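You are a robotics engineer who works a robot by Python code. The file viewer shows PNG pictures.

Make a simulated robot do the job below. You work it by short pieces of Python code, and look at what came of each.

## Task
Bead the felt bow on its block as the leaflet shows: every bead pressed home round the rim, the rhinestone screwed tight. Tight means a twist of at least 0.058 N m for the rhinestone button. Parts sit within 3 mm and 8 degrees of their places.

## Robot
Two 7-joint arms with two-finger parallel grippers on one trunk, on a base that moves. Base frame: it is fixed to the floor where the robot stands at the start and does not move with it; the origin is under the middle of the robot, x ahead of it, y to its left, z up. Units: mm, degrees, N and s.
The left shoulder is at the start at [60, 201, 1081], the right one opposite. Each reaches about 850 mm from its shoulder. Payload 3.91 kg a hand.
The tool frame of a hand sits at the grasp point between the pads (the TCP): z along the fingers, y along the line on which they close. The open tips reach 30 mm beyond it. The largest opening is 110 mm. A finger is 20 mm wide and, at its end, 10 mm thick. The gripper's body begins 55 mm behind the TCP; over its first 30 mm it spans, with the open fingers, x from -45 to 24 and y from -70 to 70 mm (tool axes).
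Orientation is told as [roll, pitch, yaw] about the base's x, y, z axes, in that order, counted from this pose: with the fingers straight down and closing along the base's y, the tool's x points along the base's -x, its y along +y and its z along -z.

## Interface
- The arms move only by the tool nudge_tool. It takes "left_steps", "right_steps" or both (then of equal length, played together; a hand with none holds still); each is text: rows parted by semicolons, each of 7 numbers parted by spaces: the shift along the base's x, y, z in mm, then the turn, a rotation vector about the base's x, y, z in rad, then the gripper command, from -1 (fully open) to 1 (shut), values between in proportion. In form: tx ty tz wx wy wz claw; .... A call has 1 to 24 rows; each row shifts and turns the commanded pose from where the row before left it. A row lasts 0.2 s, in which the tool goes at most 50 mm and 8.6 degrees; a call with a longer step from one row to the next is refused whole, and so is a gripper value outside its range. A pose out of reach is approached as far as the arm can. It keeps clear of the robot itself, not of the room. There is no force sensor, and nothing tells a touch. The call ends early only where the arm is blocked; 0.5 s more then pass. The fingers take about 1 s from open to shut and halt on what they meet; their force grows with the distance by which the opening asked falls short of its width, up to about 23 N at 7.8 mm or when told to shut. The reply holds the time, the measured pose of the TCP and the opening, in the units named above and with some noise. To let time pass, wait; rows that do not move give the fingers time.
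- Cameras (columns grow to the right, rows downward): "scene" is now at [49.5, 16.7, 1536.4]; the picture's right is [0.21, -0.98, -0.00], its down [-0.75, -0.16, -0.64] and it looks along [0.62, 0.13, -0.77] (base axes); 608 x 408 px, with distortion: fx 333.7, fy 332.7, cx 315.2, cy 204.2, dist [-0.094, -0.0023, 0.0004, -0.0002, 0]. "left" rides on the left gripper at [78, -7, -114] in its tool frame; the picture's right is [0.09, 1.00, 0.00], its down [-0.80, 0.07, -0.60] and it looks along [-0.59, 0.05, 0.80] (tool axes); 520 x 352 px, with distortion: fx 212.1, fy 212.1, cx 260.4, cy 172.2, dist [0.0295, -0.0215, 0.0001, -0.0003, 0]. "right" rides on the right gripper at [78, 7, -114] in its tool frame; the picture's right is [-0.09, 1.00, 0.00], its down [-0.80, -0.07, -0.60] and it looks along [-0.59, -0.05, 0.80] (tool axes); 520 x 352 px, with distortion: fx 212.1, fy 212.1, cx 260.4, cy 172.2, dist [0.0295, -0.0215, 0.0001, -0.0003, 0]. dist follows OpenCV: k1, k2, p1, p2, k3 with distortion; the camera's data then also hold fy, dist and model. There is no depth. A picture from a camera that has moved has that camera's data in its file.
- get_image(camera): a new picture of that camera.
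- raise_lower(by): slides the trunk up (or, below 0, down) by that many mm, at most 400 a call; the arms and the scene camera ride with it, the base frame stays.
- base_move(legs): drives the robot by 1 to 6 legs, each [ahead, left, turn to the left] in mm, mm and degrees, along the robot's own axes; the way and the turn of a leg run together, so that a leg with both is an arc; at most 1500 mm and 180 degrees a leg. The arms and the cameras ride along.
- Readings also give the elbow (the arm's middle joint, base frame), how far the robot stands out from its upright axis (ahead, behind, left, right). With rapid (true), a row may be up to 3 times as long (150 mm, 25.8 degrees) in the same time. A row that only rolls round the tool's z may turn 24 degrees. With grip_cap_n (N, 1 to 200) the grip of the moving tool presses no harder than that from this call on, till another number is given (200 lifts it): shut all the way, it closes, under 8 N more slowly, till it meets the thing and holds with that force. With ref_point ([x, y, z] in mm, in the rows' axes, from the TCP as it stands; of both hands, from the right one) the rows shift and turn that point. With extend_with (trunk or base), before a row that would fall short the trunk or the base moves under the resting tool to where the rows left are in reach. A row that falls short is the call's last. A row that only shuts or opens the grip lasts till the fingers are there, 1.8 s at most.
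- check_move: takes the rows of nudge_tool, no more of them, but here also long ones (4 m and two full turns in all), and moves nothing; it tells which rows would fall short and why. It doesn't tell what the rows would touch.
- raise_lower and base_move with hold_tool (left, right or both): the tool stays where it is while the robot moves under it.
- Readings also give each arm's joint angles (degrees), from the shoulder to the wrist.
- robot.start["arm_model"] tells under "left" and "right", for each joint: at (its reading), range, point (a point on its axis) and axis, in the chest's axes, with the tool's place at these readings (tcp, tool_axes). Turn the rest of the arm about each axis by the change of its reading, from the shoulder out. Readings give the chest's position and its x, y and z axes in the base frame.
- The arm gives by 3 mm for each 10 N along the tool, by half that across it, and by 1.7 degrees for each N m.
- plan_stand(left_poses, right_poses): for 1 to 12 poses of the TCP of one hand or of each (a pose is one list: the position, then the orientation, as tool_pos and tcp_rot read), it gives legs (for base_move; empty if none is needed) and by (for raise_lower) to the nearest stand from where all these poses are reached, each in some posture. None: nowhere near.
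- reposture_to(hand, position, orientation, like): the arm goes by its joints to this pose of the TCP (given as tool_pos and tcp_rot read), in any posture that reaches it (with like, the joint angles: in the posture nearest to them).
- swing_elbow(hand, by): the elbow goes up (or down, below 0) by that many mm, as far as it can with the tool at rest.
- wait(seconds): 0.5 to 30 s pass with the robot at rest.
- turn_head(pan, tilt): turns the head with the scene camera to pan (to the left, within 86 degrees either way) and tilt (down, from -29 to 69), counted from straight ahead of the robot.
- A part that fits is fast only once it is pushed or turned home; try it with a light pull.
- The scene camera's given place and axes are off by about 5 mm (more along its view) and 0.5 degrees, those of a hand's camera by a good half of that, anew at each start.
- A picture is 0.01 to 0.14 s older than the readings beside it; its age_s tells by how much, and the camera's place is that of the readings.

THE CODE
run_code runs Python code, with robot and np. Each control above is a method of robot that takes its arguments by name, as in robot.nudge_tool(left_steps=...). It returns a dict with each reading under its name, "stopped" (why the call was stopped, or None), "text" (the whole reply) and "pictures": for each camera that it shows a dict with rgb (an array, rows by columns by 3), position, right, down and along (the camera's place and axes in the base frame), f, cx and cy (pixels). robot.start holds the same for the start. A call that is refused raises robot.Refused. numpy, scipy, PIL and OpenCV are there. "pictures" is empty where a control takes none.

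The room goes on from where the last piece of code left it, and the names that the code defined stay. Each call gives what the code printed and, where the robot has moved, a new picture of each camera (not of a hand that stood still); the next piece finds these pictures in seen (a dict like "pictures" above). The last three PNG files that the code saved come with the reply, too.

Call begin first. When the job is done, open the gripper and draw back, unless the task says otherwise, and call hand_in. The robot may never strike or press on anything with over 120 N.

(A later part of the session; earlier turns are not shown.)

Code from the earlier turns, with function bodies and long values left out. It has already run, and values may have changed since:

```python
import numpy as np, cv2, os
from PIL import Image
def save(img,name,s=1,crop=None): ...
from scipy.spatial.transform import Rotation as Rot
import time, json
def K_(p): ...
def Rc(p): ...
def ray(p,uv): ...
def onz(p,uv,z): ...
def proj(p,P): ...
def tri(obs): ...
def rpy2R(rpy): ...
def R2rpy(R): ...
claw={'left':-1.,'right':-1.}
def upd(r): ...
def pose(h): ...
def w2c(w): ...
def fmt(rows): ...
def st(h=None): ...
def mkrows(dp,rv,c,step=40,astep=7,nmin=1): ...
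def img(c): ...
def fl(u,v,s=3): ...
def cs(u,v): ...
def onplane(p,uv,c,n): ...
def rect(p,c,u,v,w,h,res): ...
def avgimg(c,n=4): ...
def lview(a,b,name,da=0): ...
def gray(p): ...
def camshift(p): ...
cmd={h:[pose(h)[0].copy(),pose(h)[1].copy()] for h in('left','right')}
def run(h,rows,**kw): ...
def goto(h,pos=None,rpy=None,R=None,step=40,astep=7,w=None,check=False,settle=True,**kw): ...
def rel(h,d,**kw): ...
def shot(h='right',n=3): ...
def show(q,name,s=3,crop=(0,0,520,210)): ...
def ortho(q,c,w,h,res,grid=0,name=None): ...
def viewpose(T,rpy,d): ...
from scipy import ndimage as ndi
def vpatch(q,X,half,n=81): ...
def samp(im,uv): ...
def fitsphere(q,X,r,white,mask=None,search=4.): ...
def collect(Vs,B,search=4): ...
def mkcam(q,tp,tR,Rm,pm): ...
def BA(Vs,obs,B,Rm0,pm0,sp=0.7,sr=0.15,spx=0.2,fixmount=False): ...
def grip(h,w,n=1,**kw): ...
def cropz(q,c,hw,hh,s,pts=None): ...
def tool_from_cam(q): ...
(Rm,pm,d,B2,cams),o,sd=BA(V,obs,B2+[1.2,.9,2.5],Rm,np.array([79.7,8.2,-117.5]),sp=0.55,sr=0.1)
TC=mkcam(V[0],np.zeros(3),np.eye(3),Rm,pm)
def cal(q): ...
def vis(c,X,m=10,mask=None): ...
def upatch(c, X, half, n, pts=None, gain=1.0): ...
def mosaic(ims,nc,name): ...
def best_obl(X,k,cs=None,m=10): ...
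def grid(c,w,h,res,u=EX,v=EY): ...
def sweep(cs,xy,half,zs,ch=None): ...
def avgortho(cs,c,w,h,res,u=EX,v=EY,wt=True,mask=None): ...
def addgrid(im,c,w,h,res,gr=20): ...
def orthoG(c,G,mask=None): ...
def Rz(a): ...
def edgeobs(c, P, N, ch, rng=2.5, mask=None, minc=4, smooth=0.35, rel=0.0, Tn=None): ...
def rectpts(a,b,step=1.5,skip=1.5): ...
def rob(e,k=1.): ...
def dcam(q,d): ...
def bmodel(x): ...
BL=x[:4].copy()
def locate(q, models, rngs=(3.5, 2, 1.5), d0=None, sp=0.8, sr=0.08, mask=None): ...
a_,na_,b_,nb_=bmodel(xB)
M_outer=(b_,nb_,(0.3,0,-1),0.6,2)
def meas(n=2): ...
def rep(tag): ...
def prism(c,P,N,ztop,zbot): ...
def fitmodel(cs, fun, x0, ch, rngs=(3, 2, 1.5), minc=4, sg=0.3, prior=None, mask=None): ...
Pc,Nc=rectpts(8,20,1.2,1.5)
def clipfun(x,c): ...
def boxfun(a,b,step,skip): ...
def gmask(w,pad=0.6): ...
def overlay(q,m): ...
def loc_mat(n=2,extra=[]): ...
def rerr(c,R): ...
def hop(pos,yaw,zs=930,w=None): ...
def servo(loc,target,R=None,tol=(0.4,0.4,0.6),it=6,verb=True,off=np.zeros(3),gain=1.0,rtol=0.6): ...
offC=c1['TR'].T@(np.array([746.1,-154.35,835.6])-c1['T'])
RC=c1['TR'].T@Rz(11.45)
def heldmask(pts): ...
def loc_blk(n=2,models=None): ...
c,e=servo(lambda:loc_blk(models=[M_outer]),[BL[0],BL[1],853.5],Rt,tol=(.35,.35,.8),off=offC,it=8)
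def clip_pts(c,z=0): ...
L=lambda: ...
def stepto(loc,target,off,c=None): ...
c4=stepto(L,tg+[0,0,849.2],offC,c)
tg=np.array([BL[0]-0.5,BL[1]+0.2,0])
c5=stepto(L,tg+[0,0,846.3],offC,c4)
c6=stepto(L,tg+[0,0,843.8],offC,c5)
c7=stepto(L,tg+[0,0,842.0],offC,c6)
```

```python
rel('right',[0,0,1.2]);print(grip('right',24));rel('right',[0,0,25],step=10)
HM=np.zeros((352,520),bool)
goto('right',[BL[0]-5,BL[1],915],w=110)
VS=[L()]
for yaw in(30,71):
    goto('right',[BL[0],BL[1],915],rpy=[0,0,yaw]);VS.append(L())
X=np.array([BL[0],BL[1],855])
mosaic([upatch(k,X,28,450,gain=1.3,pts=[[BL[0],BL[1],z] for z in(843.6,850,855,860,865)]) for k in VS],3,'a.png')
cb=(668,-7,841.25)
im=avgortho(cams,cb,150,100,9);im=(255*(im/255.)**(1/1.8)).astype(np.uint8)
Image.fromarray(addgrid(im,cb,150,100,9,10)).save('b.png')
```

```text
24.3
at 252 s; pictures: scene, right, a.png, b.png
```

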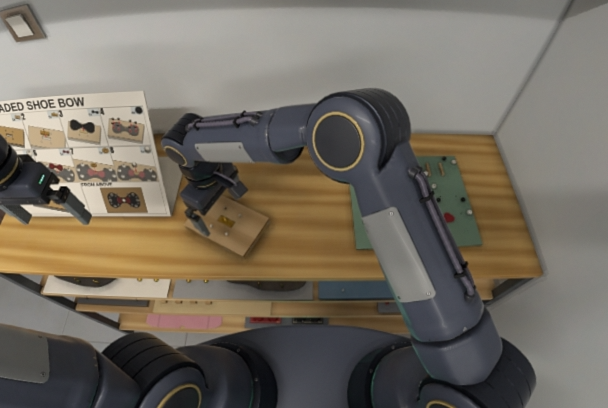

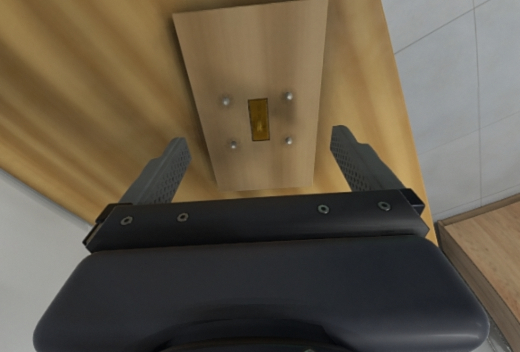

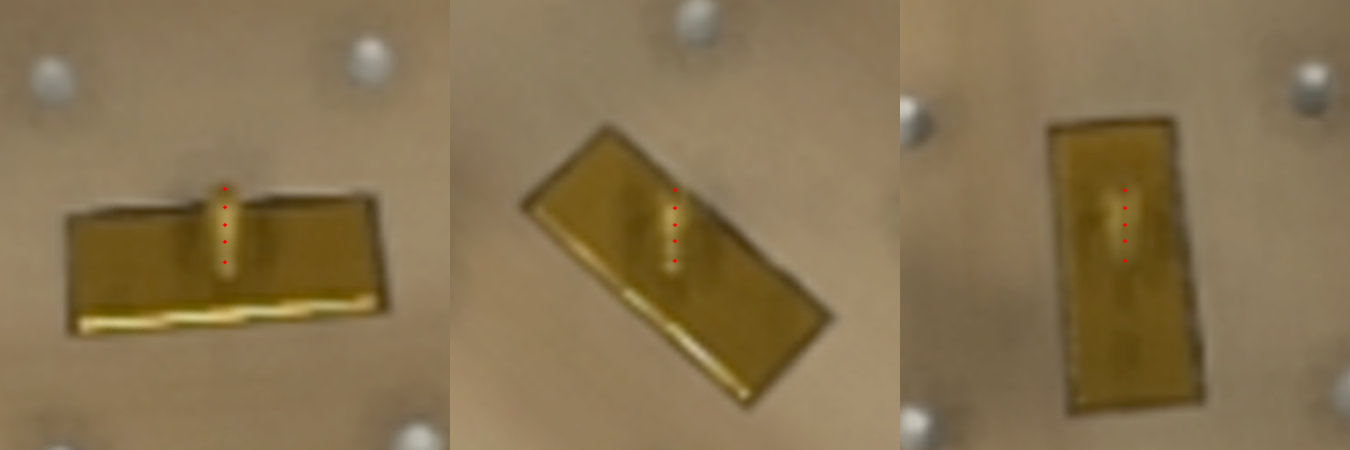

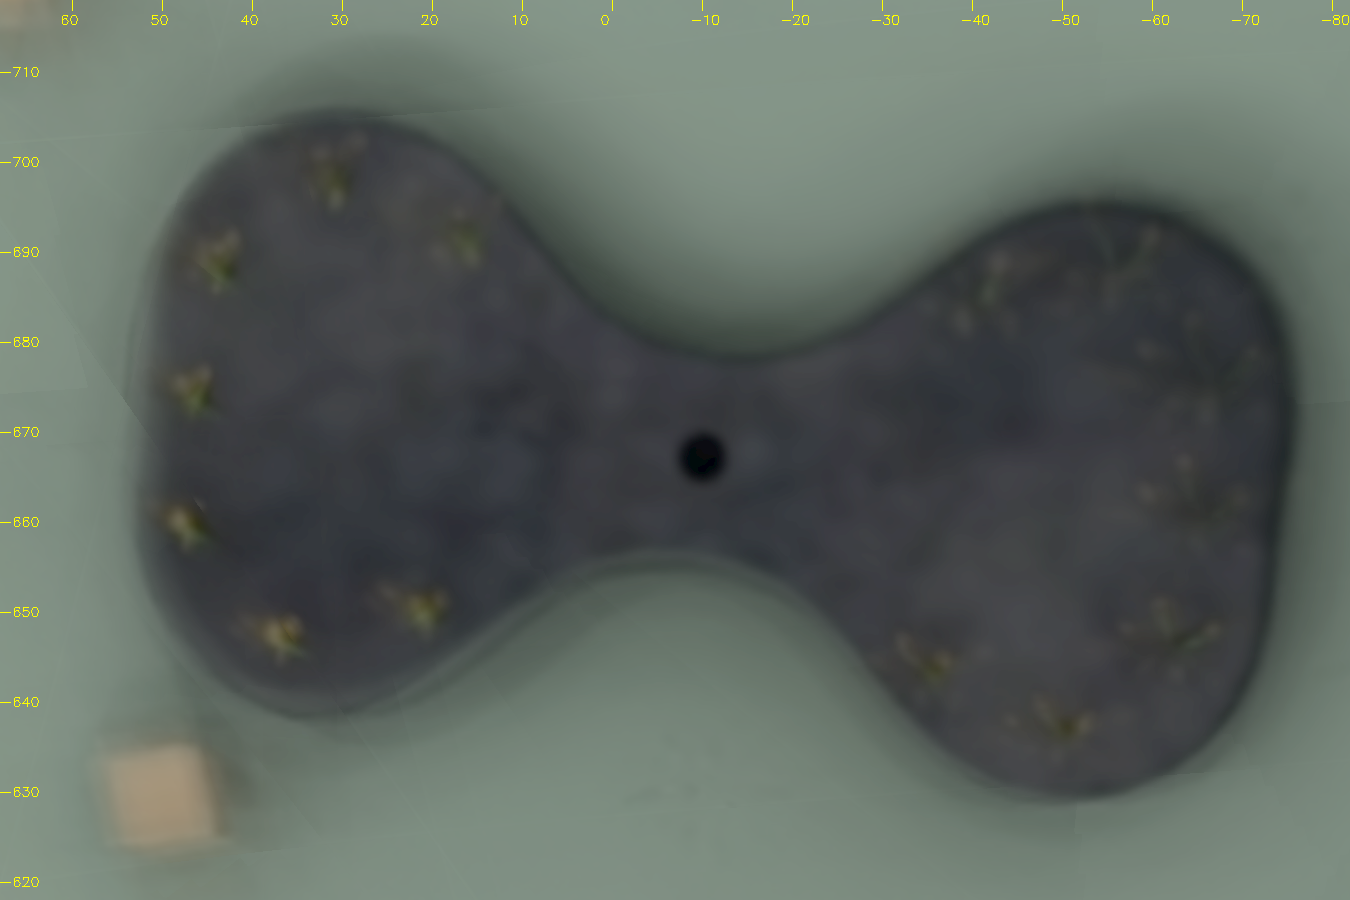

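```python
from scipy.interpolate import splprep,splev,CubicSpline
def quarter_from_mask(mask,c,w,h,res,ctr,yaw):
    cn=max(cv2.findContours(mask.astype(np.uint8),cv2.RETR_EXTERNAL,cv2.CHAIN_APPROX_NONE)[0],key=len)[:,0,:].astype(float)
    W=np.c_[c[0]+h/2-(cn[:,1]+.5)/res,c[1]+w/2-(cn[:,0]+.5)/res,np.zeros(len(cn))]
    return (W-[ctr[0],ctr[1],0])@Rz(yaw)
im0=avgortho(cams,cb,150,100,9);mk=ndi.binary_fill_holes(im0[...,1].astype(float)<50)
Q=quarter_from_mask(mk,cb,150,100,9,(667.2,-10.1),-6.8)
sel=Q[(Q[:,0]<0)&(Q[:,1]<0)];sel=np.abs(sel[:,:2]);ang=np.arctan2(sel[:,1],sel[:,0])
def order_chain(p):
    p=list(map(tuple,p));cur=min(p,key=lambda a:a[1]+0.01*a[0]);out=[cur];p.remove(cur);A=np.array(p)
    while len(A):
        i=np.argmin(np.linalg.norm(A-out[-1],axis=1))
        if np.linalg.norm(A[i]-out[-1])>2:break
        out.append(tuple(A[i]));A=np.delete(A,i,0)
    return np.array(out)
def resamp(p,n):
    p=ndi.gaussian_filter1d(p,5,axis=0,mode='nearest');s=np.r_[0,np.cumsum(np.linalg.norm(np.diff(p,axis=0),axis=1))];t=np.linspace(0,s[-1],n);return np.c_[np.interp(t,s,p[:,0]),np.interp(t,s,p[:,1])]
ctl=resamp(order_chain(sel),15);ctl[0,1]=0;ctl[-1,0]=0;print(ctl)
def closed(ctl):
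    a=ctl;return np.r_[a,(a*[-1,1])[::-1][1:],(a*[-1,-1])[1:],(a*[1,-1])[::-1][1:]]
def outline(ctl,n):
    C=closed(ctl);cs_=CubicSpline(np.arange(len(C)),C,bc_type='periodic');t=(np.arange(n)+.5)/n*(len(C)-1)
    P=cs_(t);T=cs_(t,1);T/=np.linalg.norm(T,axis=1)[:,None];return np.c_[P,np.zeros(n)],np.c_[T[:,1],-T[:,0],np.zeros(n)]
def ctlnormals(ctl):
    C=closed(ctl);cs_=CubicSpline(np.arange(len(C)),C,bc_type='periodic');T=cs_(np.arange(len(ctl)),1);T/=np.linalg.norm(T,axis=1)[:,None];return np.c_[T[:,1],-T[:,0]]
cN=ctlnormals(ctl)
def Rpose(x): return Rot.from_euler('xyz',x[3:6],degrees=True).as_matrix()
def silh(P,N,pos,R,th,c):
    Pw=P@R.T+pos;Nw=N@R.T;f=((c['position']-Pw)*Nw).sum(1)>0
    return Pw-np.outer(f*th,R[:,2]),Nw
_cache={}
def bowfun(x,c):
    k=x[7:].tobytes()
    if k not in _cache: _cache.clear();_cache[k]=outline(ctl+cN*x[7:,None],200)
    P,N=_cache[k];return silh(P,N,x[:3],Rpose(x),x[6],c)
t0=time.time()
xb,n,e=fitmodel(cams,bowfun,np.r_[667.2,-10.1,841,-3,0,-6.8,6,np.zeros(15)],(0,1,0),rngs=(4,2.5,2),minc=5);print(xb,n,e,time.time()-t0)
Rb=Rpose(xb)
im=avgortho(cams,xb[:3],150,100,9,-Rb[:,1],Rb[:,0]);im=(255*(im/255.)**(1/1.8)).astype(np.uint8)
Image.fromarray(addgrid(im,(0,0),150,100,9,10)).save('b.png')
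```

```text
[[15.07  0.  ]
 [16.26  6.97]
 [19.26 13.12]
 [22.96 18.86]
 [27.3  24.17]
 [31.09 29.89]
 [33.6  36.24]
 [33.84 43.06]
 [32.39 49.76]
 [29.54 55.99]
 [25.85 61.58]
 [20.17 65.39]
 [13.73 67.74]
 [ 7.07 69.3 ]
 [ 0.   69.66]]
[667.39 -10.07 840.84  -2.63  -3.88  -6.85   6.96   0.56   0.17  -3.3   -2.41  -1.98  -1.66  -1.53  -0.67  -0.37  -0.92  -2.36  -3.01  -3.79  -5.13  -5.34] 3193 0.12368693229952325 20.446791172027588
at 252 s; pictures: b.png
```

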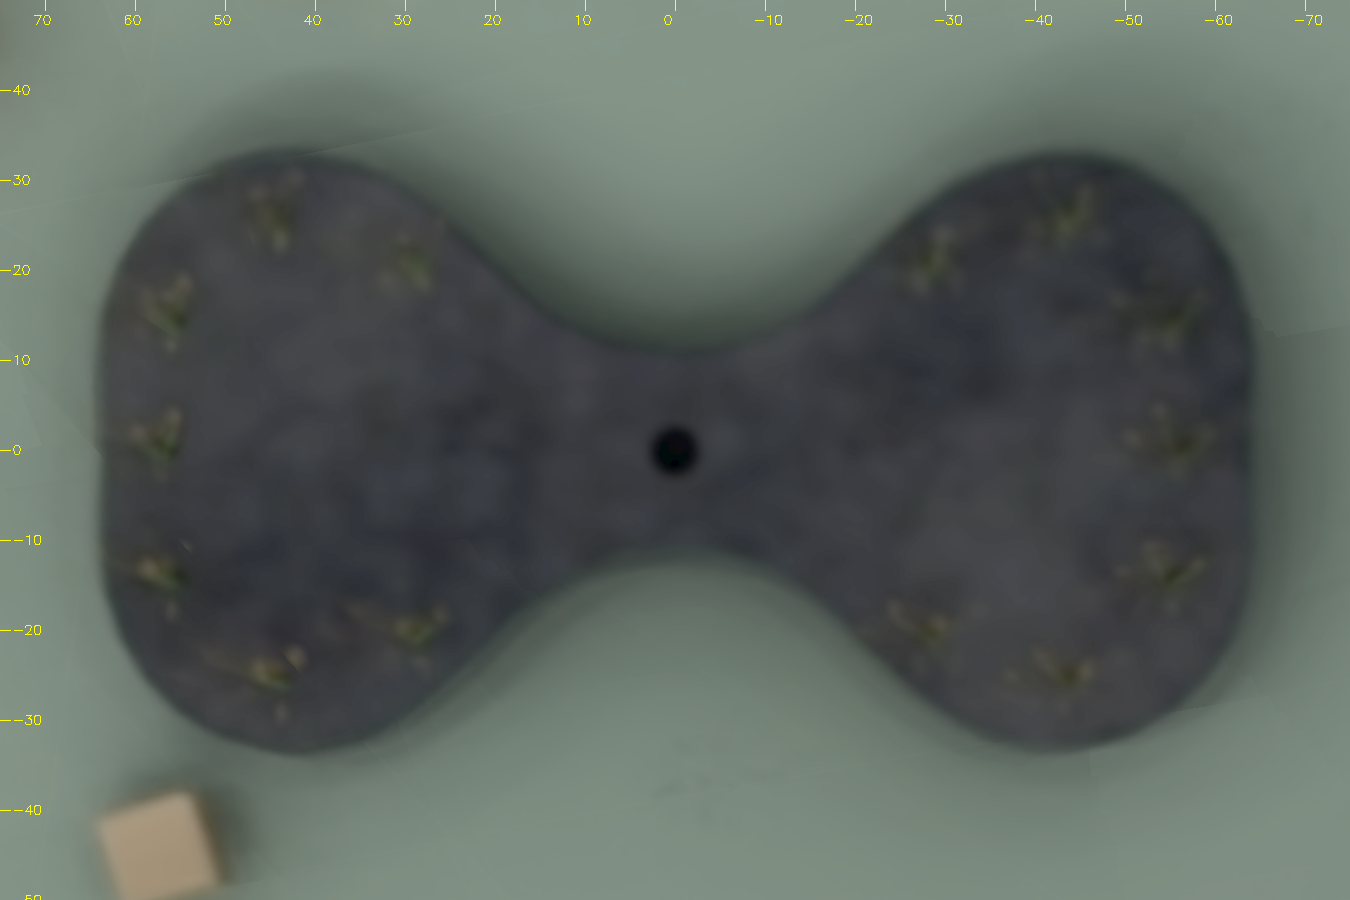

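```python
ctl=np.array([(11.3,0),(12.2,7),(15.2,14),(20.2,20.3),(26,26.6),(31,33.8),(33.2,42),(32,50),(27.5,57),(21,61.7),(13.8,63.6),(6.9,64),(0,64)],float);cN=ctlnormals(ctl)
xb,n,e=fitmodel(cams,bowfun,np.r_[xb[:7],np.zeros(13)],(0,1,0),rngs=(2.5,1.8,1.5),minc=5);print(xb,n,e)
ctl=ctl+cN*xb[7:,None];cN=ctlnormals(ctl);xb[7:]=0;print(ctl)
Rb=Rpose(xb);TH=xb[6]
Pb,Nb=outline(ctl,200)
print('lowest/highest underside',((Pb-[0,0,TH])@Rb.T+xb[:3])[:,2].min(),((Pb-[0,0,TH])@Rb.T+xb[:3])[:,2].max())
ims=[]
for dz in(0,2.5,5):
    G=grid(xb[:3]+dz*Rb[:,2],140,72,9,-Rb[:,1],Rb[:,0]);A=0;W=0
    for q in cams:
        im,ok=orthoG(q,G);k=ok*(200/np.linalg.norm(G-q['position'],axis=2))**3;A=A+np.clip(im[...,0]-im[...,2],0,40)*k;W=W+k
    g=np.clip(A/W*12,0,255).astype(np.uint8);ims.append(addgrid(np.dstack([g]*3),(0,0),140,72,9,10))
mosaic(ims,1,'a.png')
X=xb[:3];ids=best_obl(X,6,m=20)
mosaic([upatch(cams[i],X,75,500,gain=1.6,pts=silh(Pb,Nb,xb[:3],Rb,TH,cams[i])[0][::3]) for i in ids],3,'b.png')
```

```text
[667.39 -10.09 840.85  -2.61  -3.88  -6.85   6.96  -0.15  -0.11   0.18   0.54   0.64   0.14  -0.07  -0.08   0.     0.08   0.32   0.24  -0.03] 3339 0.09866756467741021
[[11.15  0.  ]
 [12.09  7.03]
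 [15.36 13.9 ]
 [20.59 19.94]
 [26.48 26.18]
 [31.12 33.74]
 [33.13 42.  ]
 [31.92 49.97]
 [27.5  57.  ]
 [21.03 61.78]
 [13.84 63.92]
 [ 6.9  64.24]
 [ 0.   63.97]]
lowest/highest underside 829.4464878152934 838.393636507165
at 252 s; pictures: a.png, b.png
```

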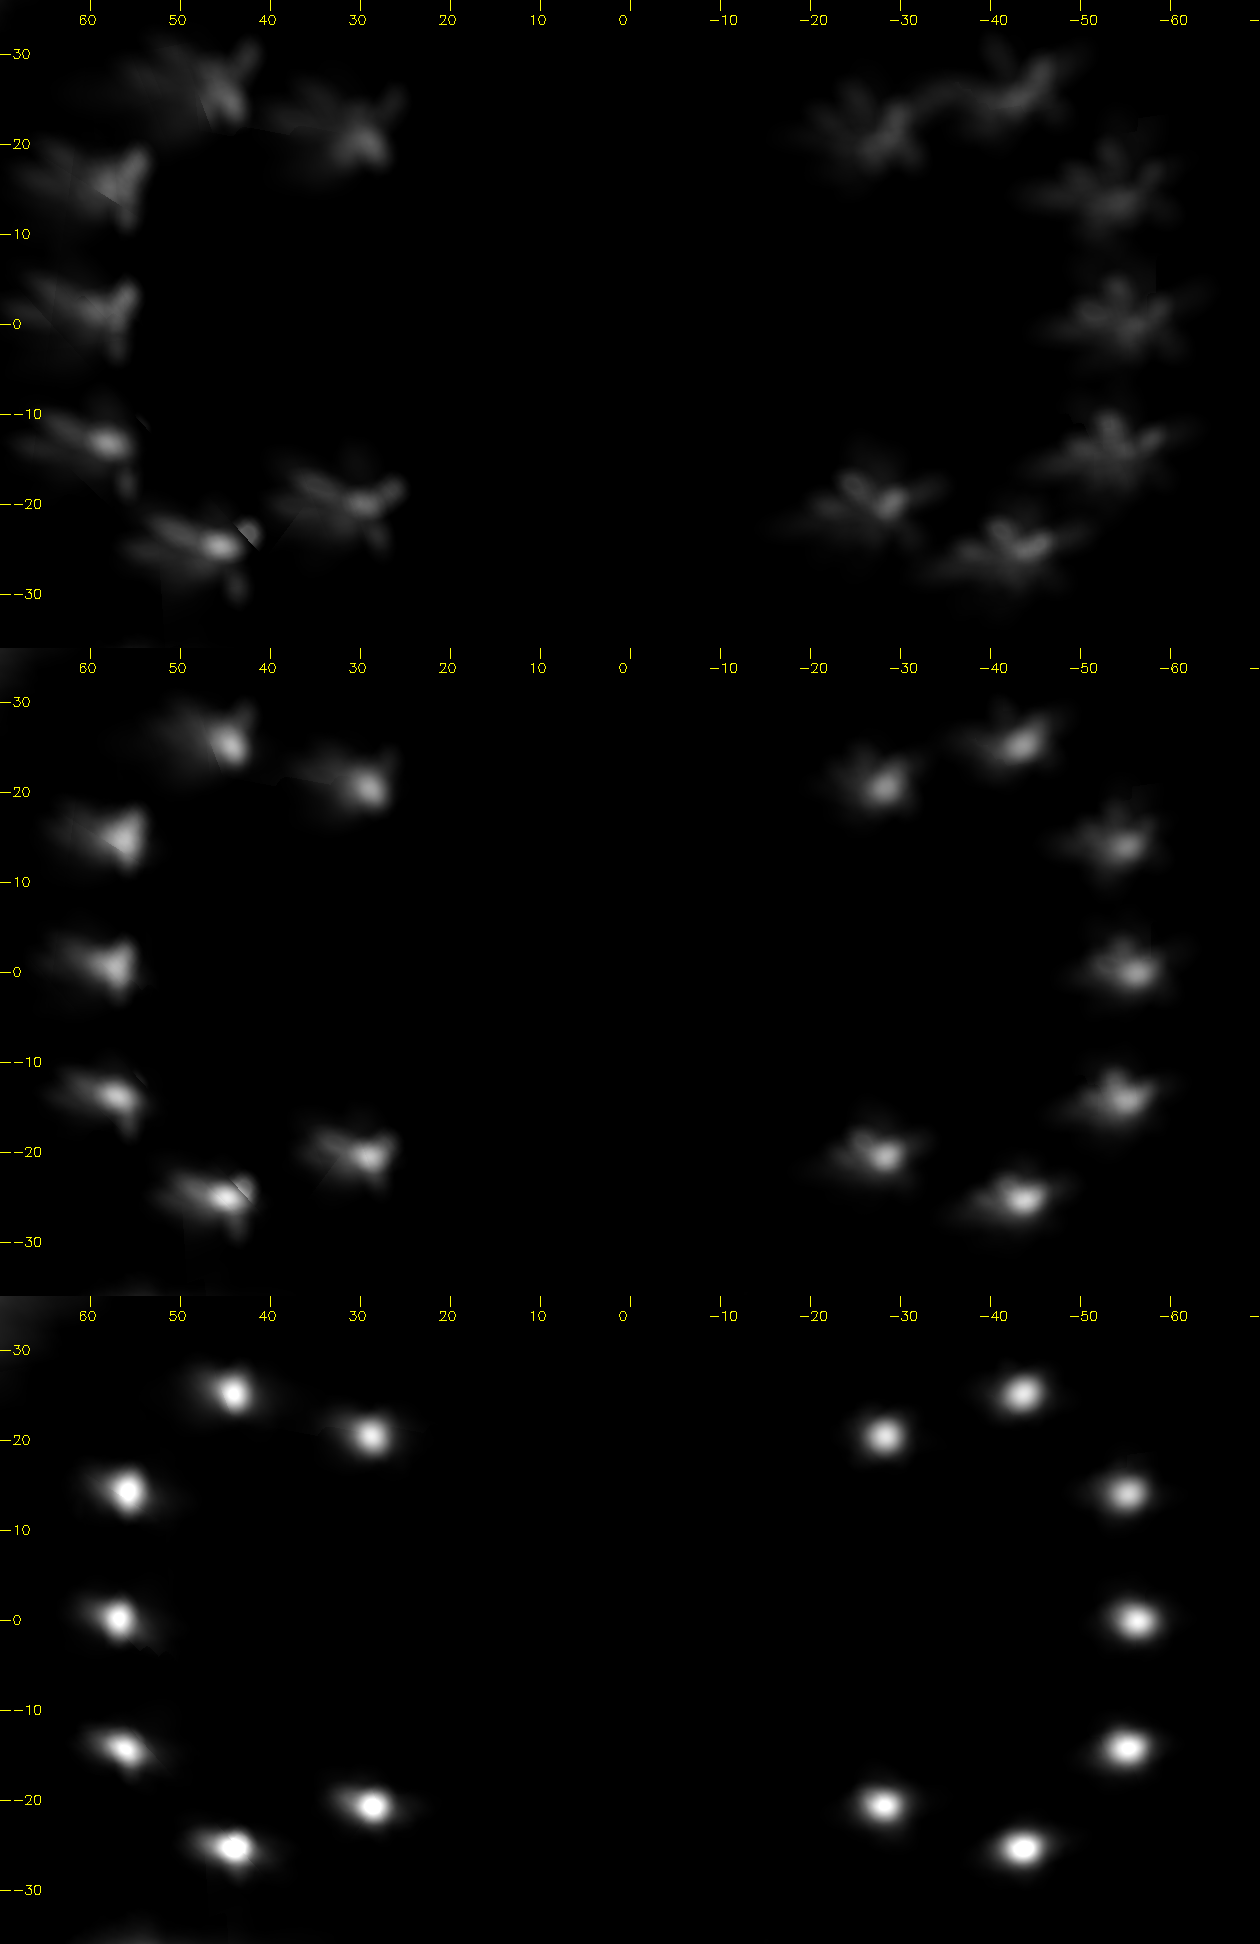

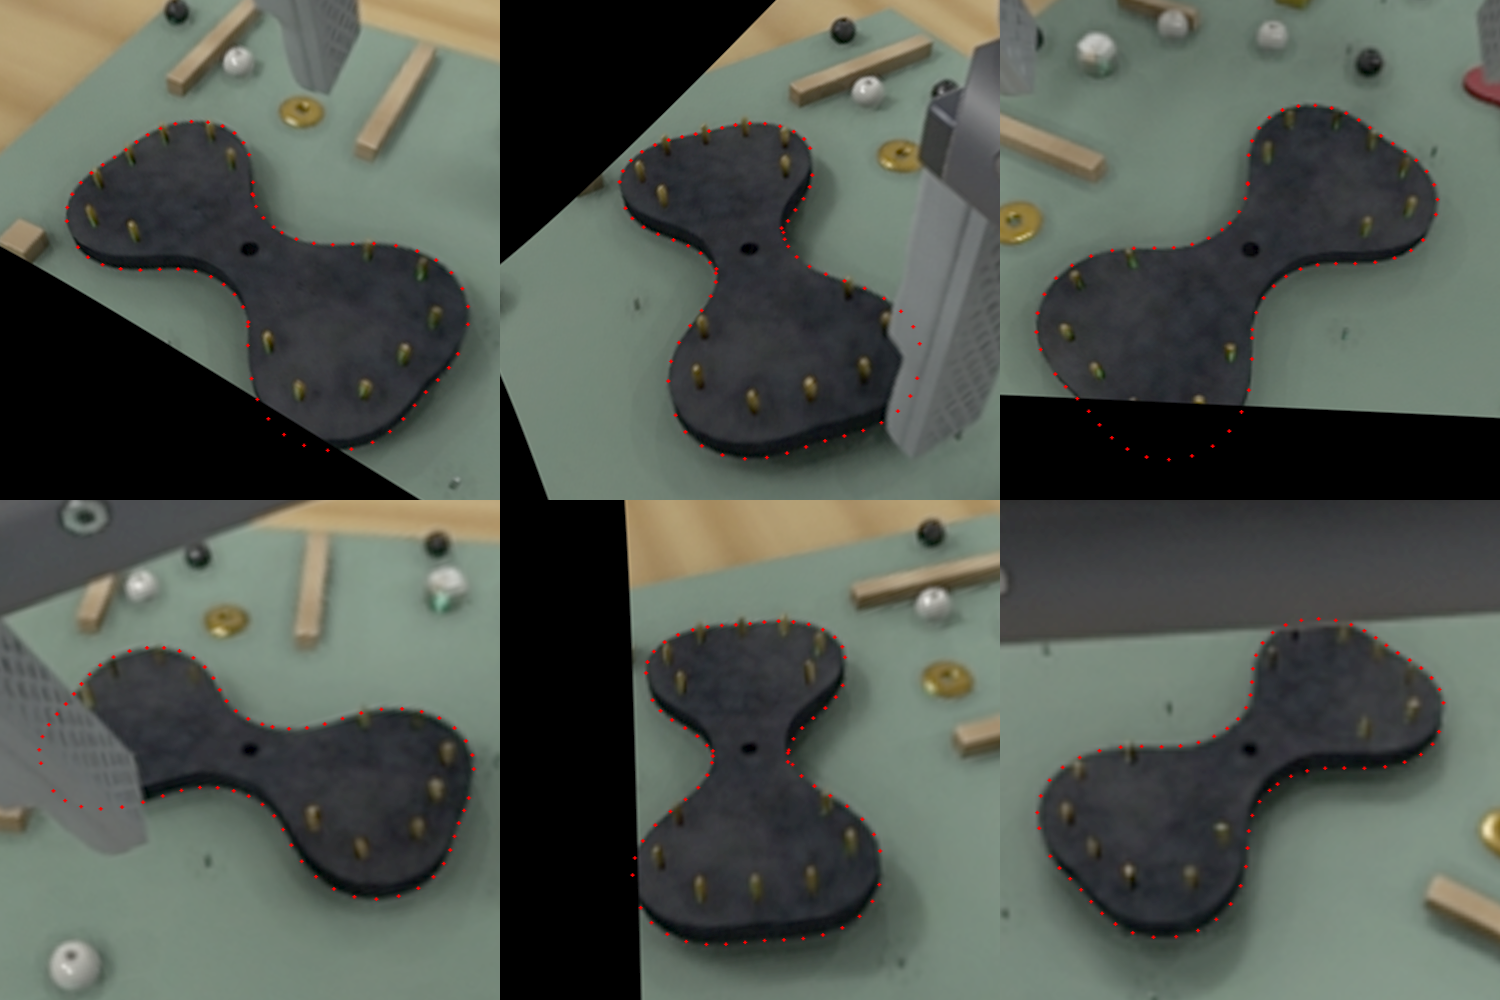

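```python
M_bow=lambda c:(*silh(Pb,Nb,xb[:3],Rb,TH,c),(0,1,0),0.4,5)
Rg=Rb@rpy2R([0,0,90]);print(R2rpy(Rg))
offB=np.array([-0.4,0.15,24.6])  # bow top centre in tool frame
Tg=xb[:3]-Rg@offB
goto('right',[BL[0],BL[1],940],settle=False)
goto('right',Tg+Rb[:,2]*70,R=Rg,w=42)
rel('right',-Rb[:,2]*45,step=20)
LB=lambda:loc_mat(extra=[M_bow])
c,e=servo(LB,Tg+Rb[:,2]*25,Rg,tol=(.8,.8,1.5),rtol=0.45)
rel('right',-Rb[:,2]*22,step=8)
c,e=servo(LB,Tg+Rb[:,2]*0.0,Rg,tol=(.5,.6,.5))
st('right');show(c,'a.png',6,(150,20,370,200))
```

```text
[-3.89  2.6  82.97]
  servo 0 err [-0.81  0.    0.18] rot [-0.12 -0.17  0.11] [91, 175, 151] [0.1, 0.1, 0.1]
  servo 1 err [ 0.02 -0.32 -0.85] rot [-0.12 -0.17  0.1 ] [91, 174, 154] [0.1, 0.1, 0.1]
  servo 0 err [ 0.81  1.65 -3.14] rot [-0.09 -0.16  0.08] [74, 177, 106] [0.1, 0.1, 0.1]
  servo 1 err [-0.14 -0.62 -0.77] rot [-0.07 -0.18  0.08] [72, 168, 101] [0.1, 0.1, 0.1]
  servo 2 err [-0.14 -0.56 -0.79] rot [-0.08 -0.17  0.07] [72, 168, 104] [0.1, 0.1, 0.1]
  servo 3 err [0.83 0.9  0.33] rot [-0.09 -0.17  0.07] [72, 169, 100] [0.1, 0.1, 0.1]
  servo 4 err [-0.44  0.15  0.23] rot [-0.08 -0.16  0.07] [71, 168, 100] [0.1, 0.1, 0.1]
right t=264.0 [666.0, -9.0, 865.8] [-3.8, 2.5, 82.9] w 42.1 q [4.5, 44.6, 7.7, 101.0, -46.4, 41.8, -36.6] stop None
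at 264 s; pictures: scene, right, a.png
```

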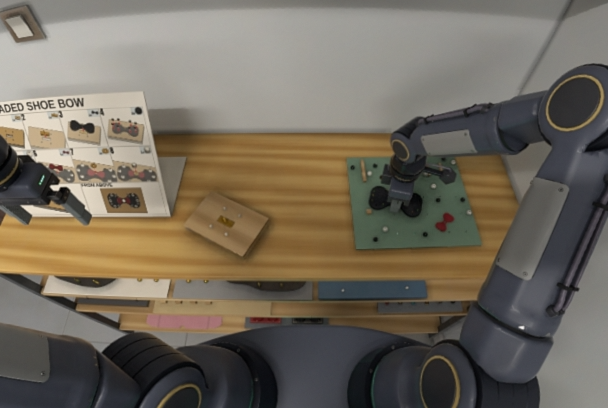

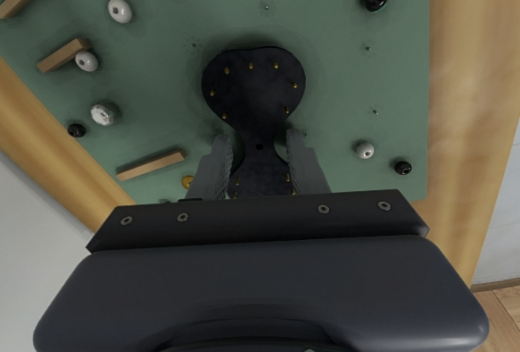

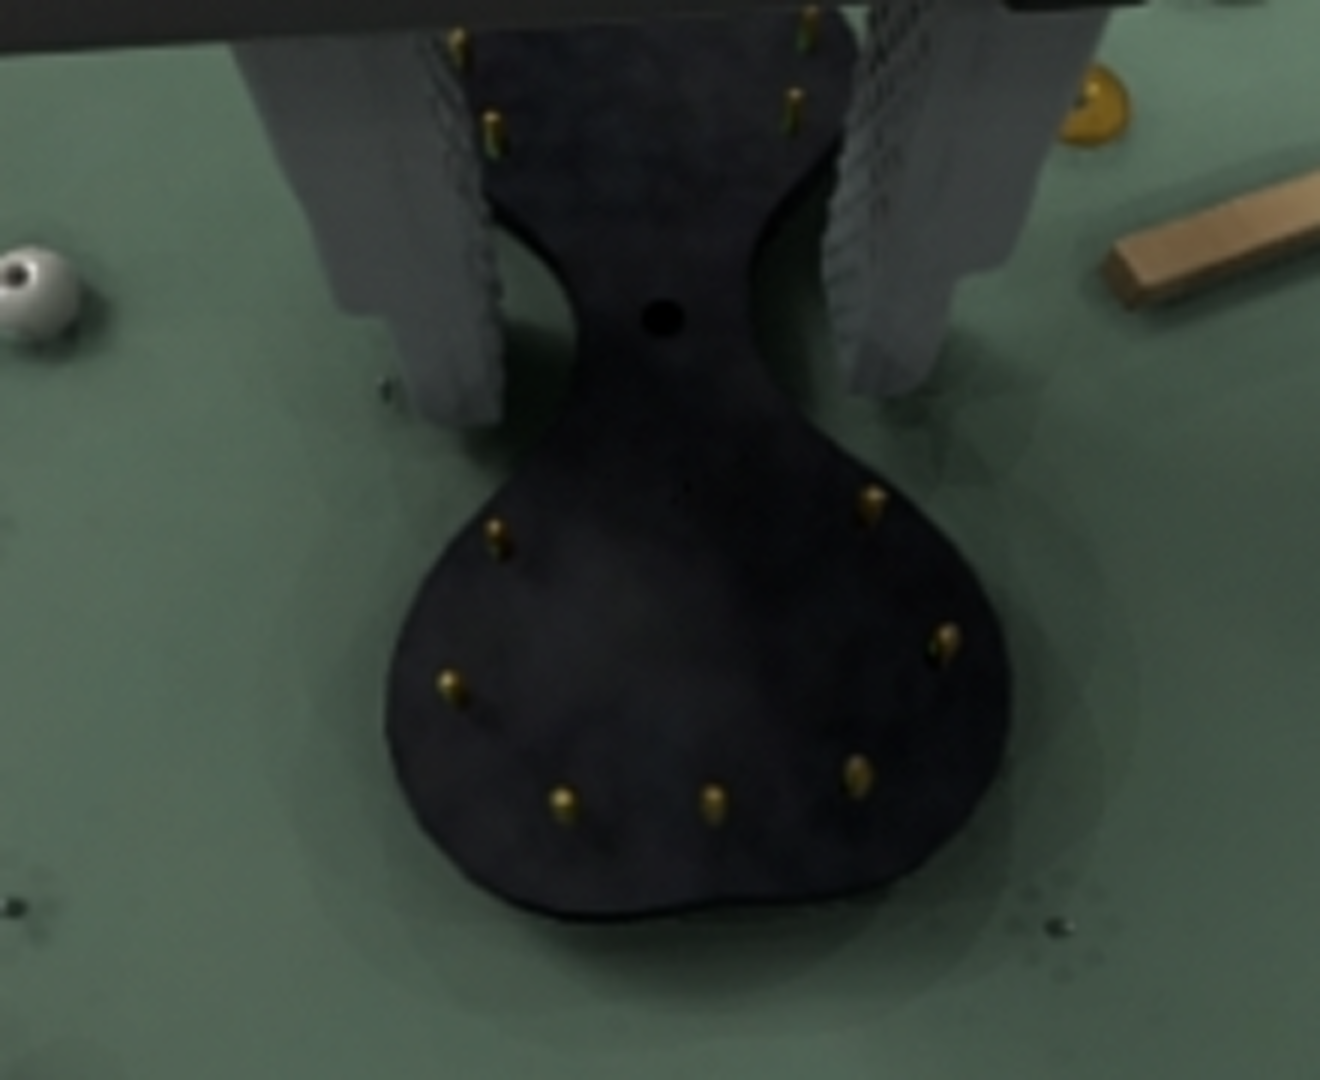

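```python
print(grip('right',31));print(grip('right',0,grip_cap_n=15))
c1=loc_mat()
def bowpose(x,c): return silh(Pb,Nb,x[:3],Rpose(x),TH,c)
x1,n,e=fitmodel([c1],bowpose,xb[:6],(0,1,0),mask=gmask(c1['w']),prior=np.array([2,2,1,2,2,2]));print(x1,n,e)
print('in tool',c1['TR'].T@(x1[:3]-c1['T']),Rot.from_matrix(c1['TR'].T@Rpose(x1)@(Rg.T@Rb).T).as_euler('xyz',degrees=True))
rel('right',[0,0,40],step=8)
RB0=Rg.T@Rb
def toolcam(q): return mkcam(q,np.zeros(3),np.eye(3),Rm,pm)
def heldbow(x,c): return silh(Pb,Nb,x[:3],Rpose(x)@RB0,TH,c)
q=shot();tc=toolcam(q)
hb,n,e=fitmodel([tc],heldbow,np.r_[offB,0,0,0],(0,1,0),mask=gmask(q['w']),prior=np.array([2,2,1,2,2,2]));print(hb,n,e,q['w'])
mosaic([cropz(c1,(258,120),70,80,5),cropz(q,(258,120),70,80,5,pts=proj(tc,heldbow(hb,tc)[0][::2]))],2,'a.png')
```

```text
31.0
26.5
[667.72 -10.32 840.66  -2.67  -4.44  -6.84] 87 0.0924760148851774
in tool [ 0.27  0.09 24.47] [ 0.3   0.24 -0.05]
[ 0.15 -0.09 25.04  0.43  0.76  0.24] 92 0.07062309558834728 26.5
at 269 s; pictures: scene, right, a.png
```

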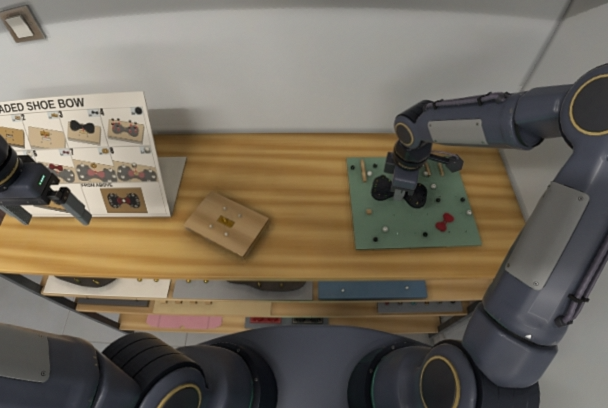

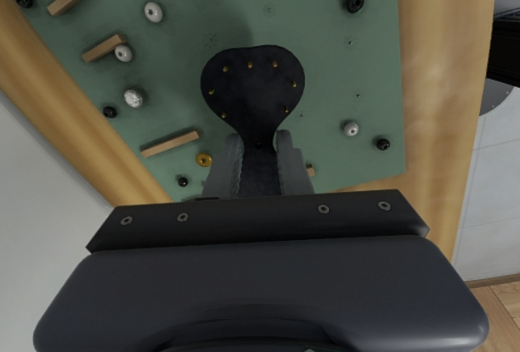

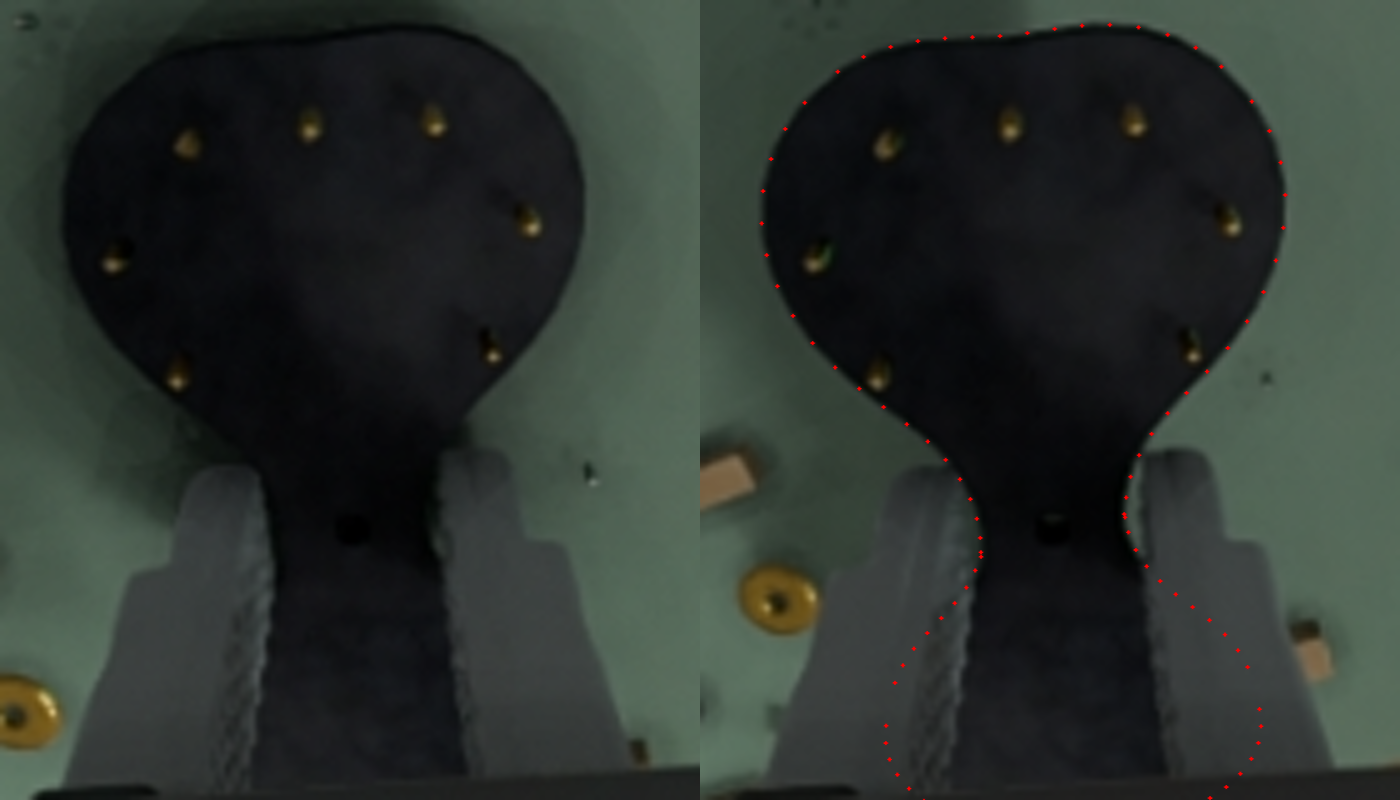

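```python
def darkblob(q,u0,r=6,sign=-1,ch=(1/3,1/3,1/3)):
    g=q['rgb'].astype(np.float32)@np.array(ch,np.float32);t=np.arange(-r,r+.01,.2);U=np.stack(np.meshgrid(u0[0]+t,u0[1]+t),-1);P=samp(g,U)*sign
    rr=np.hypot(*np.meshgrid(t,t));bg=np.median(P[(rr>r-1.2)&(rr<r)]);w=np.clip(P-bg,0,None);w=np.clip(w-0.35*w[rr<r].max(),0,0.3*w[rr<r].max())*(rr<r);return (U*w[...,None]).sum((0,1))/w.sum()
uh=darkblob(c1,proj(tc,hb[:3]));print(uh,onz(tc,uh,24.6))
offH=np.array([0.2,0.0,24.7]);RH=Rot.from_euler('xyz',[0.35,0.4,0.1],degrees=True).as_matrix()@RB0
HM=np.zeros((352,520),np.uint8)
for dz in(0,-3.5,-7.3,4,8):
    cv2.fillPoly(HM,[(proj(TC,(Pb+Nb*(0.6 if dz<=0 else -4)+[0,0,dz])@RH.T+offH)*16).round().astype(np.int32)],1,8,4)
HM=HM.astype(bool)
ST=np.array([BL[0]-0.35,BL[1]+0.1,0])
Rt=Rz(BL[3])@RH.T;print(R2rpy(Rt))
goto('right',[667,-10,935],settle=False)
goto('right',[ST[0],ST[1],935],R=Rt,step=30)
c,e=servo(L,ST+[0,0,910],Rt,tol=(1,1,3),off=offH,rtol=0.45)
rel('right',[0,0,-33],step=12)
c,e=servo(L,ST+[0,0,875],Rt,tol=(.35,.35,.8),off=offH,it=8)
Image.fromarray(cropz(c,(258,100),135,100,5,pts=np.r_[proj(c,b_),proj(c,[ST+[0,0,865]])])).save('b.png')
```

```text
[258.56 145.16] [ 0.25  0.38 24.6 ]
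[ 0.35 -0.4  71.13]
  servo 0 err [-0.07  1.79  1.31] rot [-0.21  0.32 -0.11] [117] [0.11]
  servo 1 err [ 0.45 -1.02 -0.88] rot [-0.22  0.31 -0.11] [107] [0.1]
  servo 2 err [ 0.3   0.03 -0.06] rot [-0.21  0.32 -0.1 ] [111] [0.1]
  servo 0 err [ 1.1  -0.41 -3.97] rot [-0.19  0.33 -0.1 ] [107] [0.1]
  servo 1 err [0.03 0.51 0.85] rot [-0.2   0.31 -0.09] [109] [0.1]
  servo 2 err [ 0.29 -0.39  0.75] rot [-0.2   0.32 -0.1 ] [106] [0.11]
  servo 3 err [ 0.33 -0.35 -0.44] rot [-0.18  0.31 -0.09] [107] [0.1]
  servo 4 err [ 0.2   0.73 -0.54] rot [-0.18  0.31 -0.08] [109] [0.1]
  servo 5 err [-0.52 -0.3   0.38] rot [-0.19  0.33 -0.09] [106] [0.11]
  servo 6 err [-0.54 -0.28  0.33] rot [-0.19  0.33 -0.09] [106] [0.1]
  servo 7 err [-0.53 -0.29  0.37] rot [-0.19  0.33 -0.09] [106] [0.1]
  servo 8 err [ 0.51 -0.13 -0.74] rot [-0.18  0.32 -0.09] [108] [0.1]
at 284 s; pictures: scene, right, b.png
```

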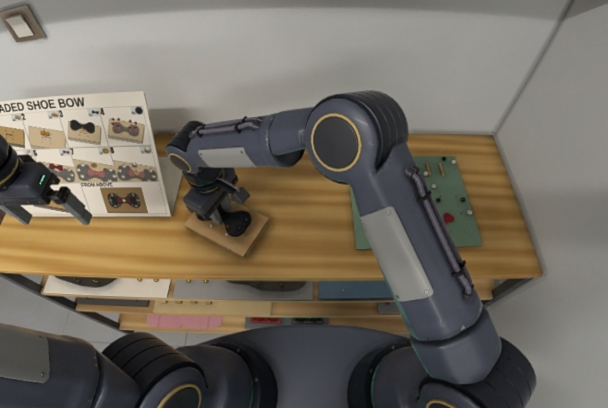

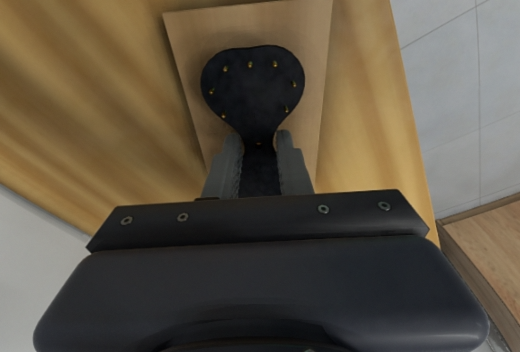

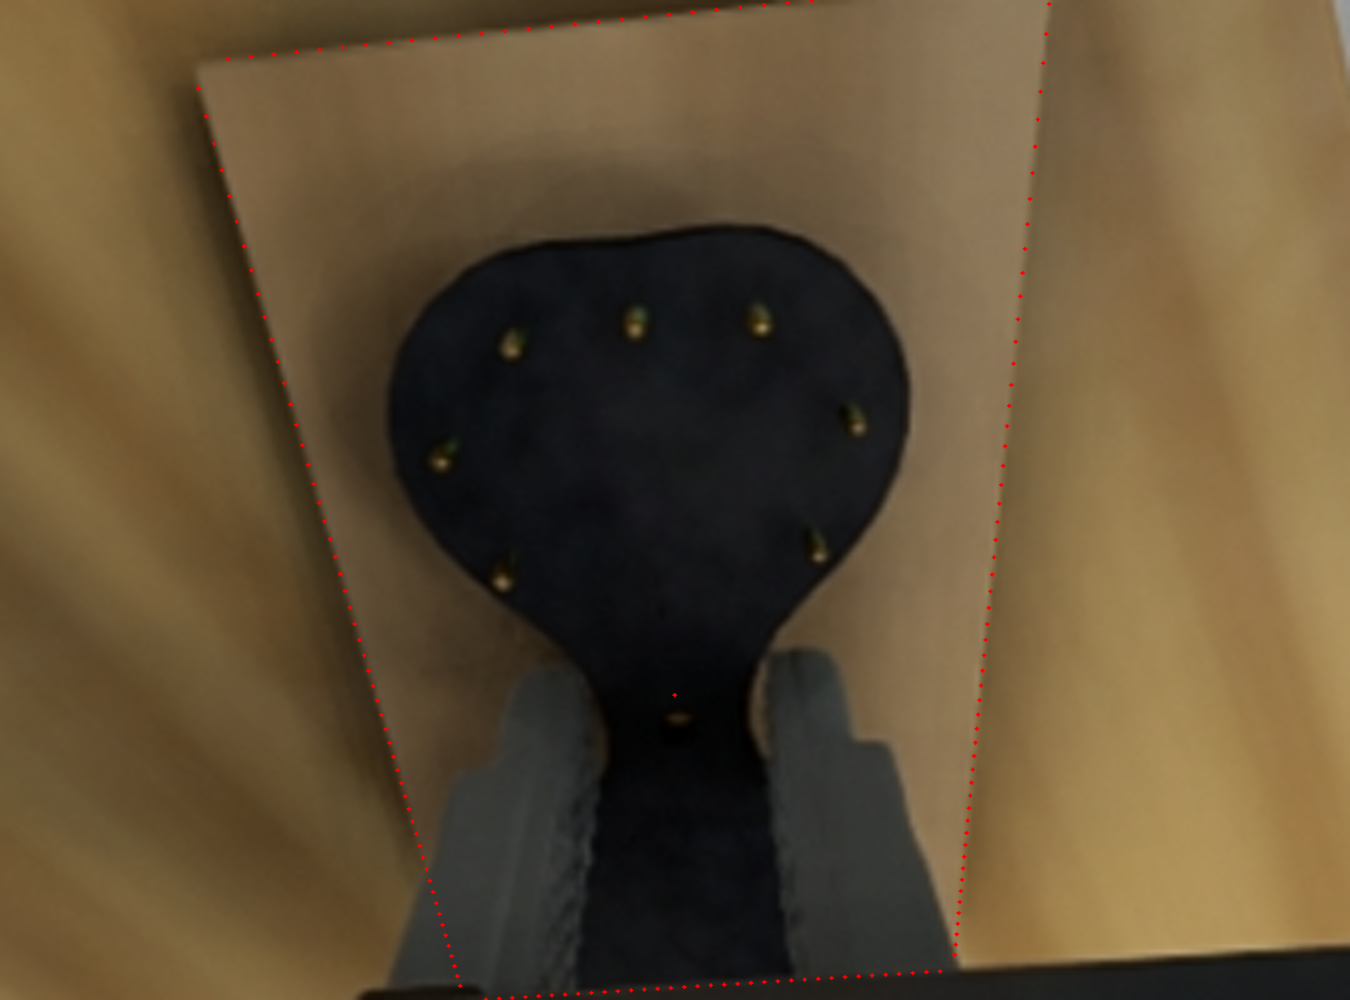

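```python
LOG=[]
MO=np.array([0.,0.5,0.3]) # mean of true-cmd near the block
def aim(loc,target,off,c=None,rho=0.7,m=None,verb=True,nrows=1):
    if c is None: c=loc()
    m=MO if m is None else m
    o=c['T']-cmd['right'][0];want=np.array(target,float)-c['TR']@off-(m+rho*(o-m))
    d=want-cmd['right'][0];assert np.linalg.norm(d)<45,d
    n=max(nrows,int(np.ceil(np.linalg.norm(d)/12)))
    run('right',[list(d/n)+[0,0,0,claw['right']]]*n);upd(robot.wait(seconds=0.5))
    c=loc();c['err']=c['T']+c['TR']@off-np.array(target);LOG.append((d,o,c['T']-cmd['right'][0]))
    if verb: print('aim',np.array(target),'d',d,'-> pos-target',c['err'],'true-cmd',c['T']-cmd['right'][0],c['n'],c['res'],'w',c['w'])
    return c
def heldfit(q):
    tc=toolcam(q);return fitmodel([tc],heldbow,hb,(0,1,0),mask=gmask(q['w']),prior=np.array([2,2,1,2,2,2]))[0]
print(heldfit(c))
c4=aim(L,ST+[0,0,873],offH,c);print(heldfit(c4))
c5=aim(L,ST+[0,0,870],offH,c4);print(heldfit(c5))
mosaic([cropz(k,(258,135),36,30,10) for k in(c4,c5)],2,'a.png')
```

```text
[ 0.14 -0.04 24.96  0.66  0.78  0.23]
aim [544.21 382.54 873.  ] d [ 0.14 -0.27 -2.74] -> pos-target [0.43 0.13 0.75] true-cmd [-0.44  0.31  1.04] [106] [0.1] w 26.4
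[ 0.14 -0.03 25.04  0.31  0.93  0.15]
aim [544.21 382.54 870.  ] d [-0.56 -0.19 -3.53] -> pos-target [-1.11 -0.14 -0.06] true-cmd [-1.42  0.23  0.76] [109] [0.11] w 26.4
[ 0.17 -0.04 24.75  0.54  0.59  0.2 ]
at 286 s; pictures: scene, right, a.png
```

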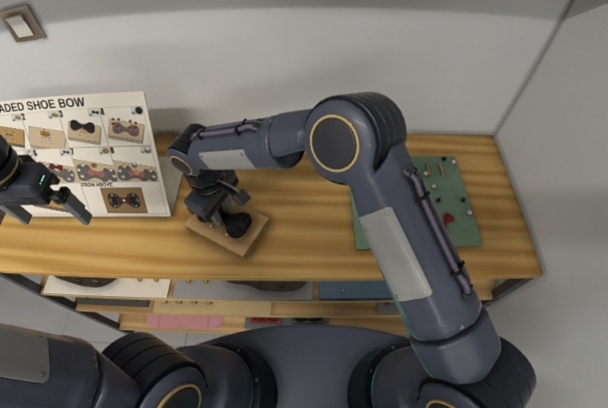

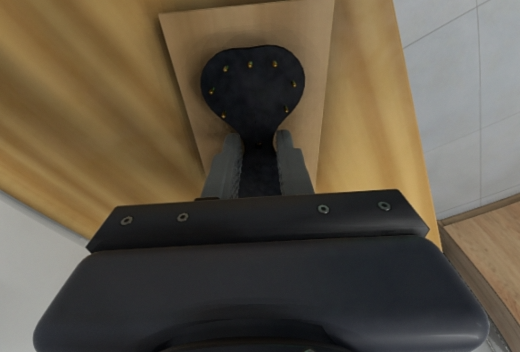

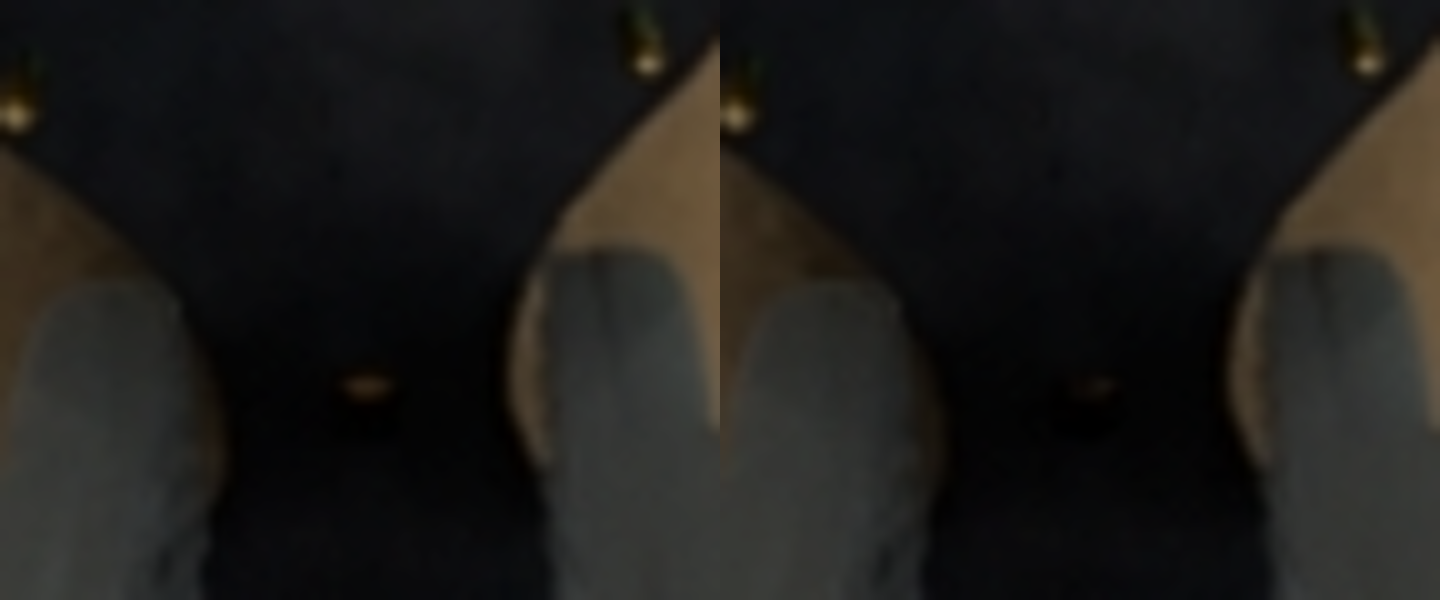

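```python
c6=aim(L,ST+[0,0,867],offH,c5);print(heldfit(c6))
c7=c6
if c6['err'][2]<1.3:
    c7=aim(L,ST+[0,0,862],offH,c6);print(heldfit(c7))
mosaic([cropz(k,(258,135),36,30,10) for k in(c6,c7)],2,'a.png')
```

```text
aim [544.21 382.54 867.  ] d [ 0.69  0.06 -2.81] -> pos-target [-0.78 -0.72  0.71] true-cmd [-1.77 -0.42  1.34] [110] [0.1] w 26.4
[ 0.15 -0.03 24.91  0.53  0.85  0.19]
aim [544.21 382.54 862.  ] d [ 0.25  0.44 -5.4 ] -> pos-target [ 0.45 -0.47 -0.46] true-cmd [-0.8  -0.61  0.56] [107] [0.1] w 26.4
[ 0.15  0.   25.    0.48  1.03  0.14]
at 288 s; pictures: scene, right, a.png
```

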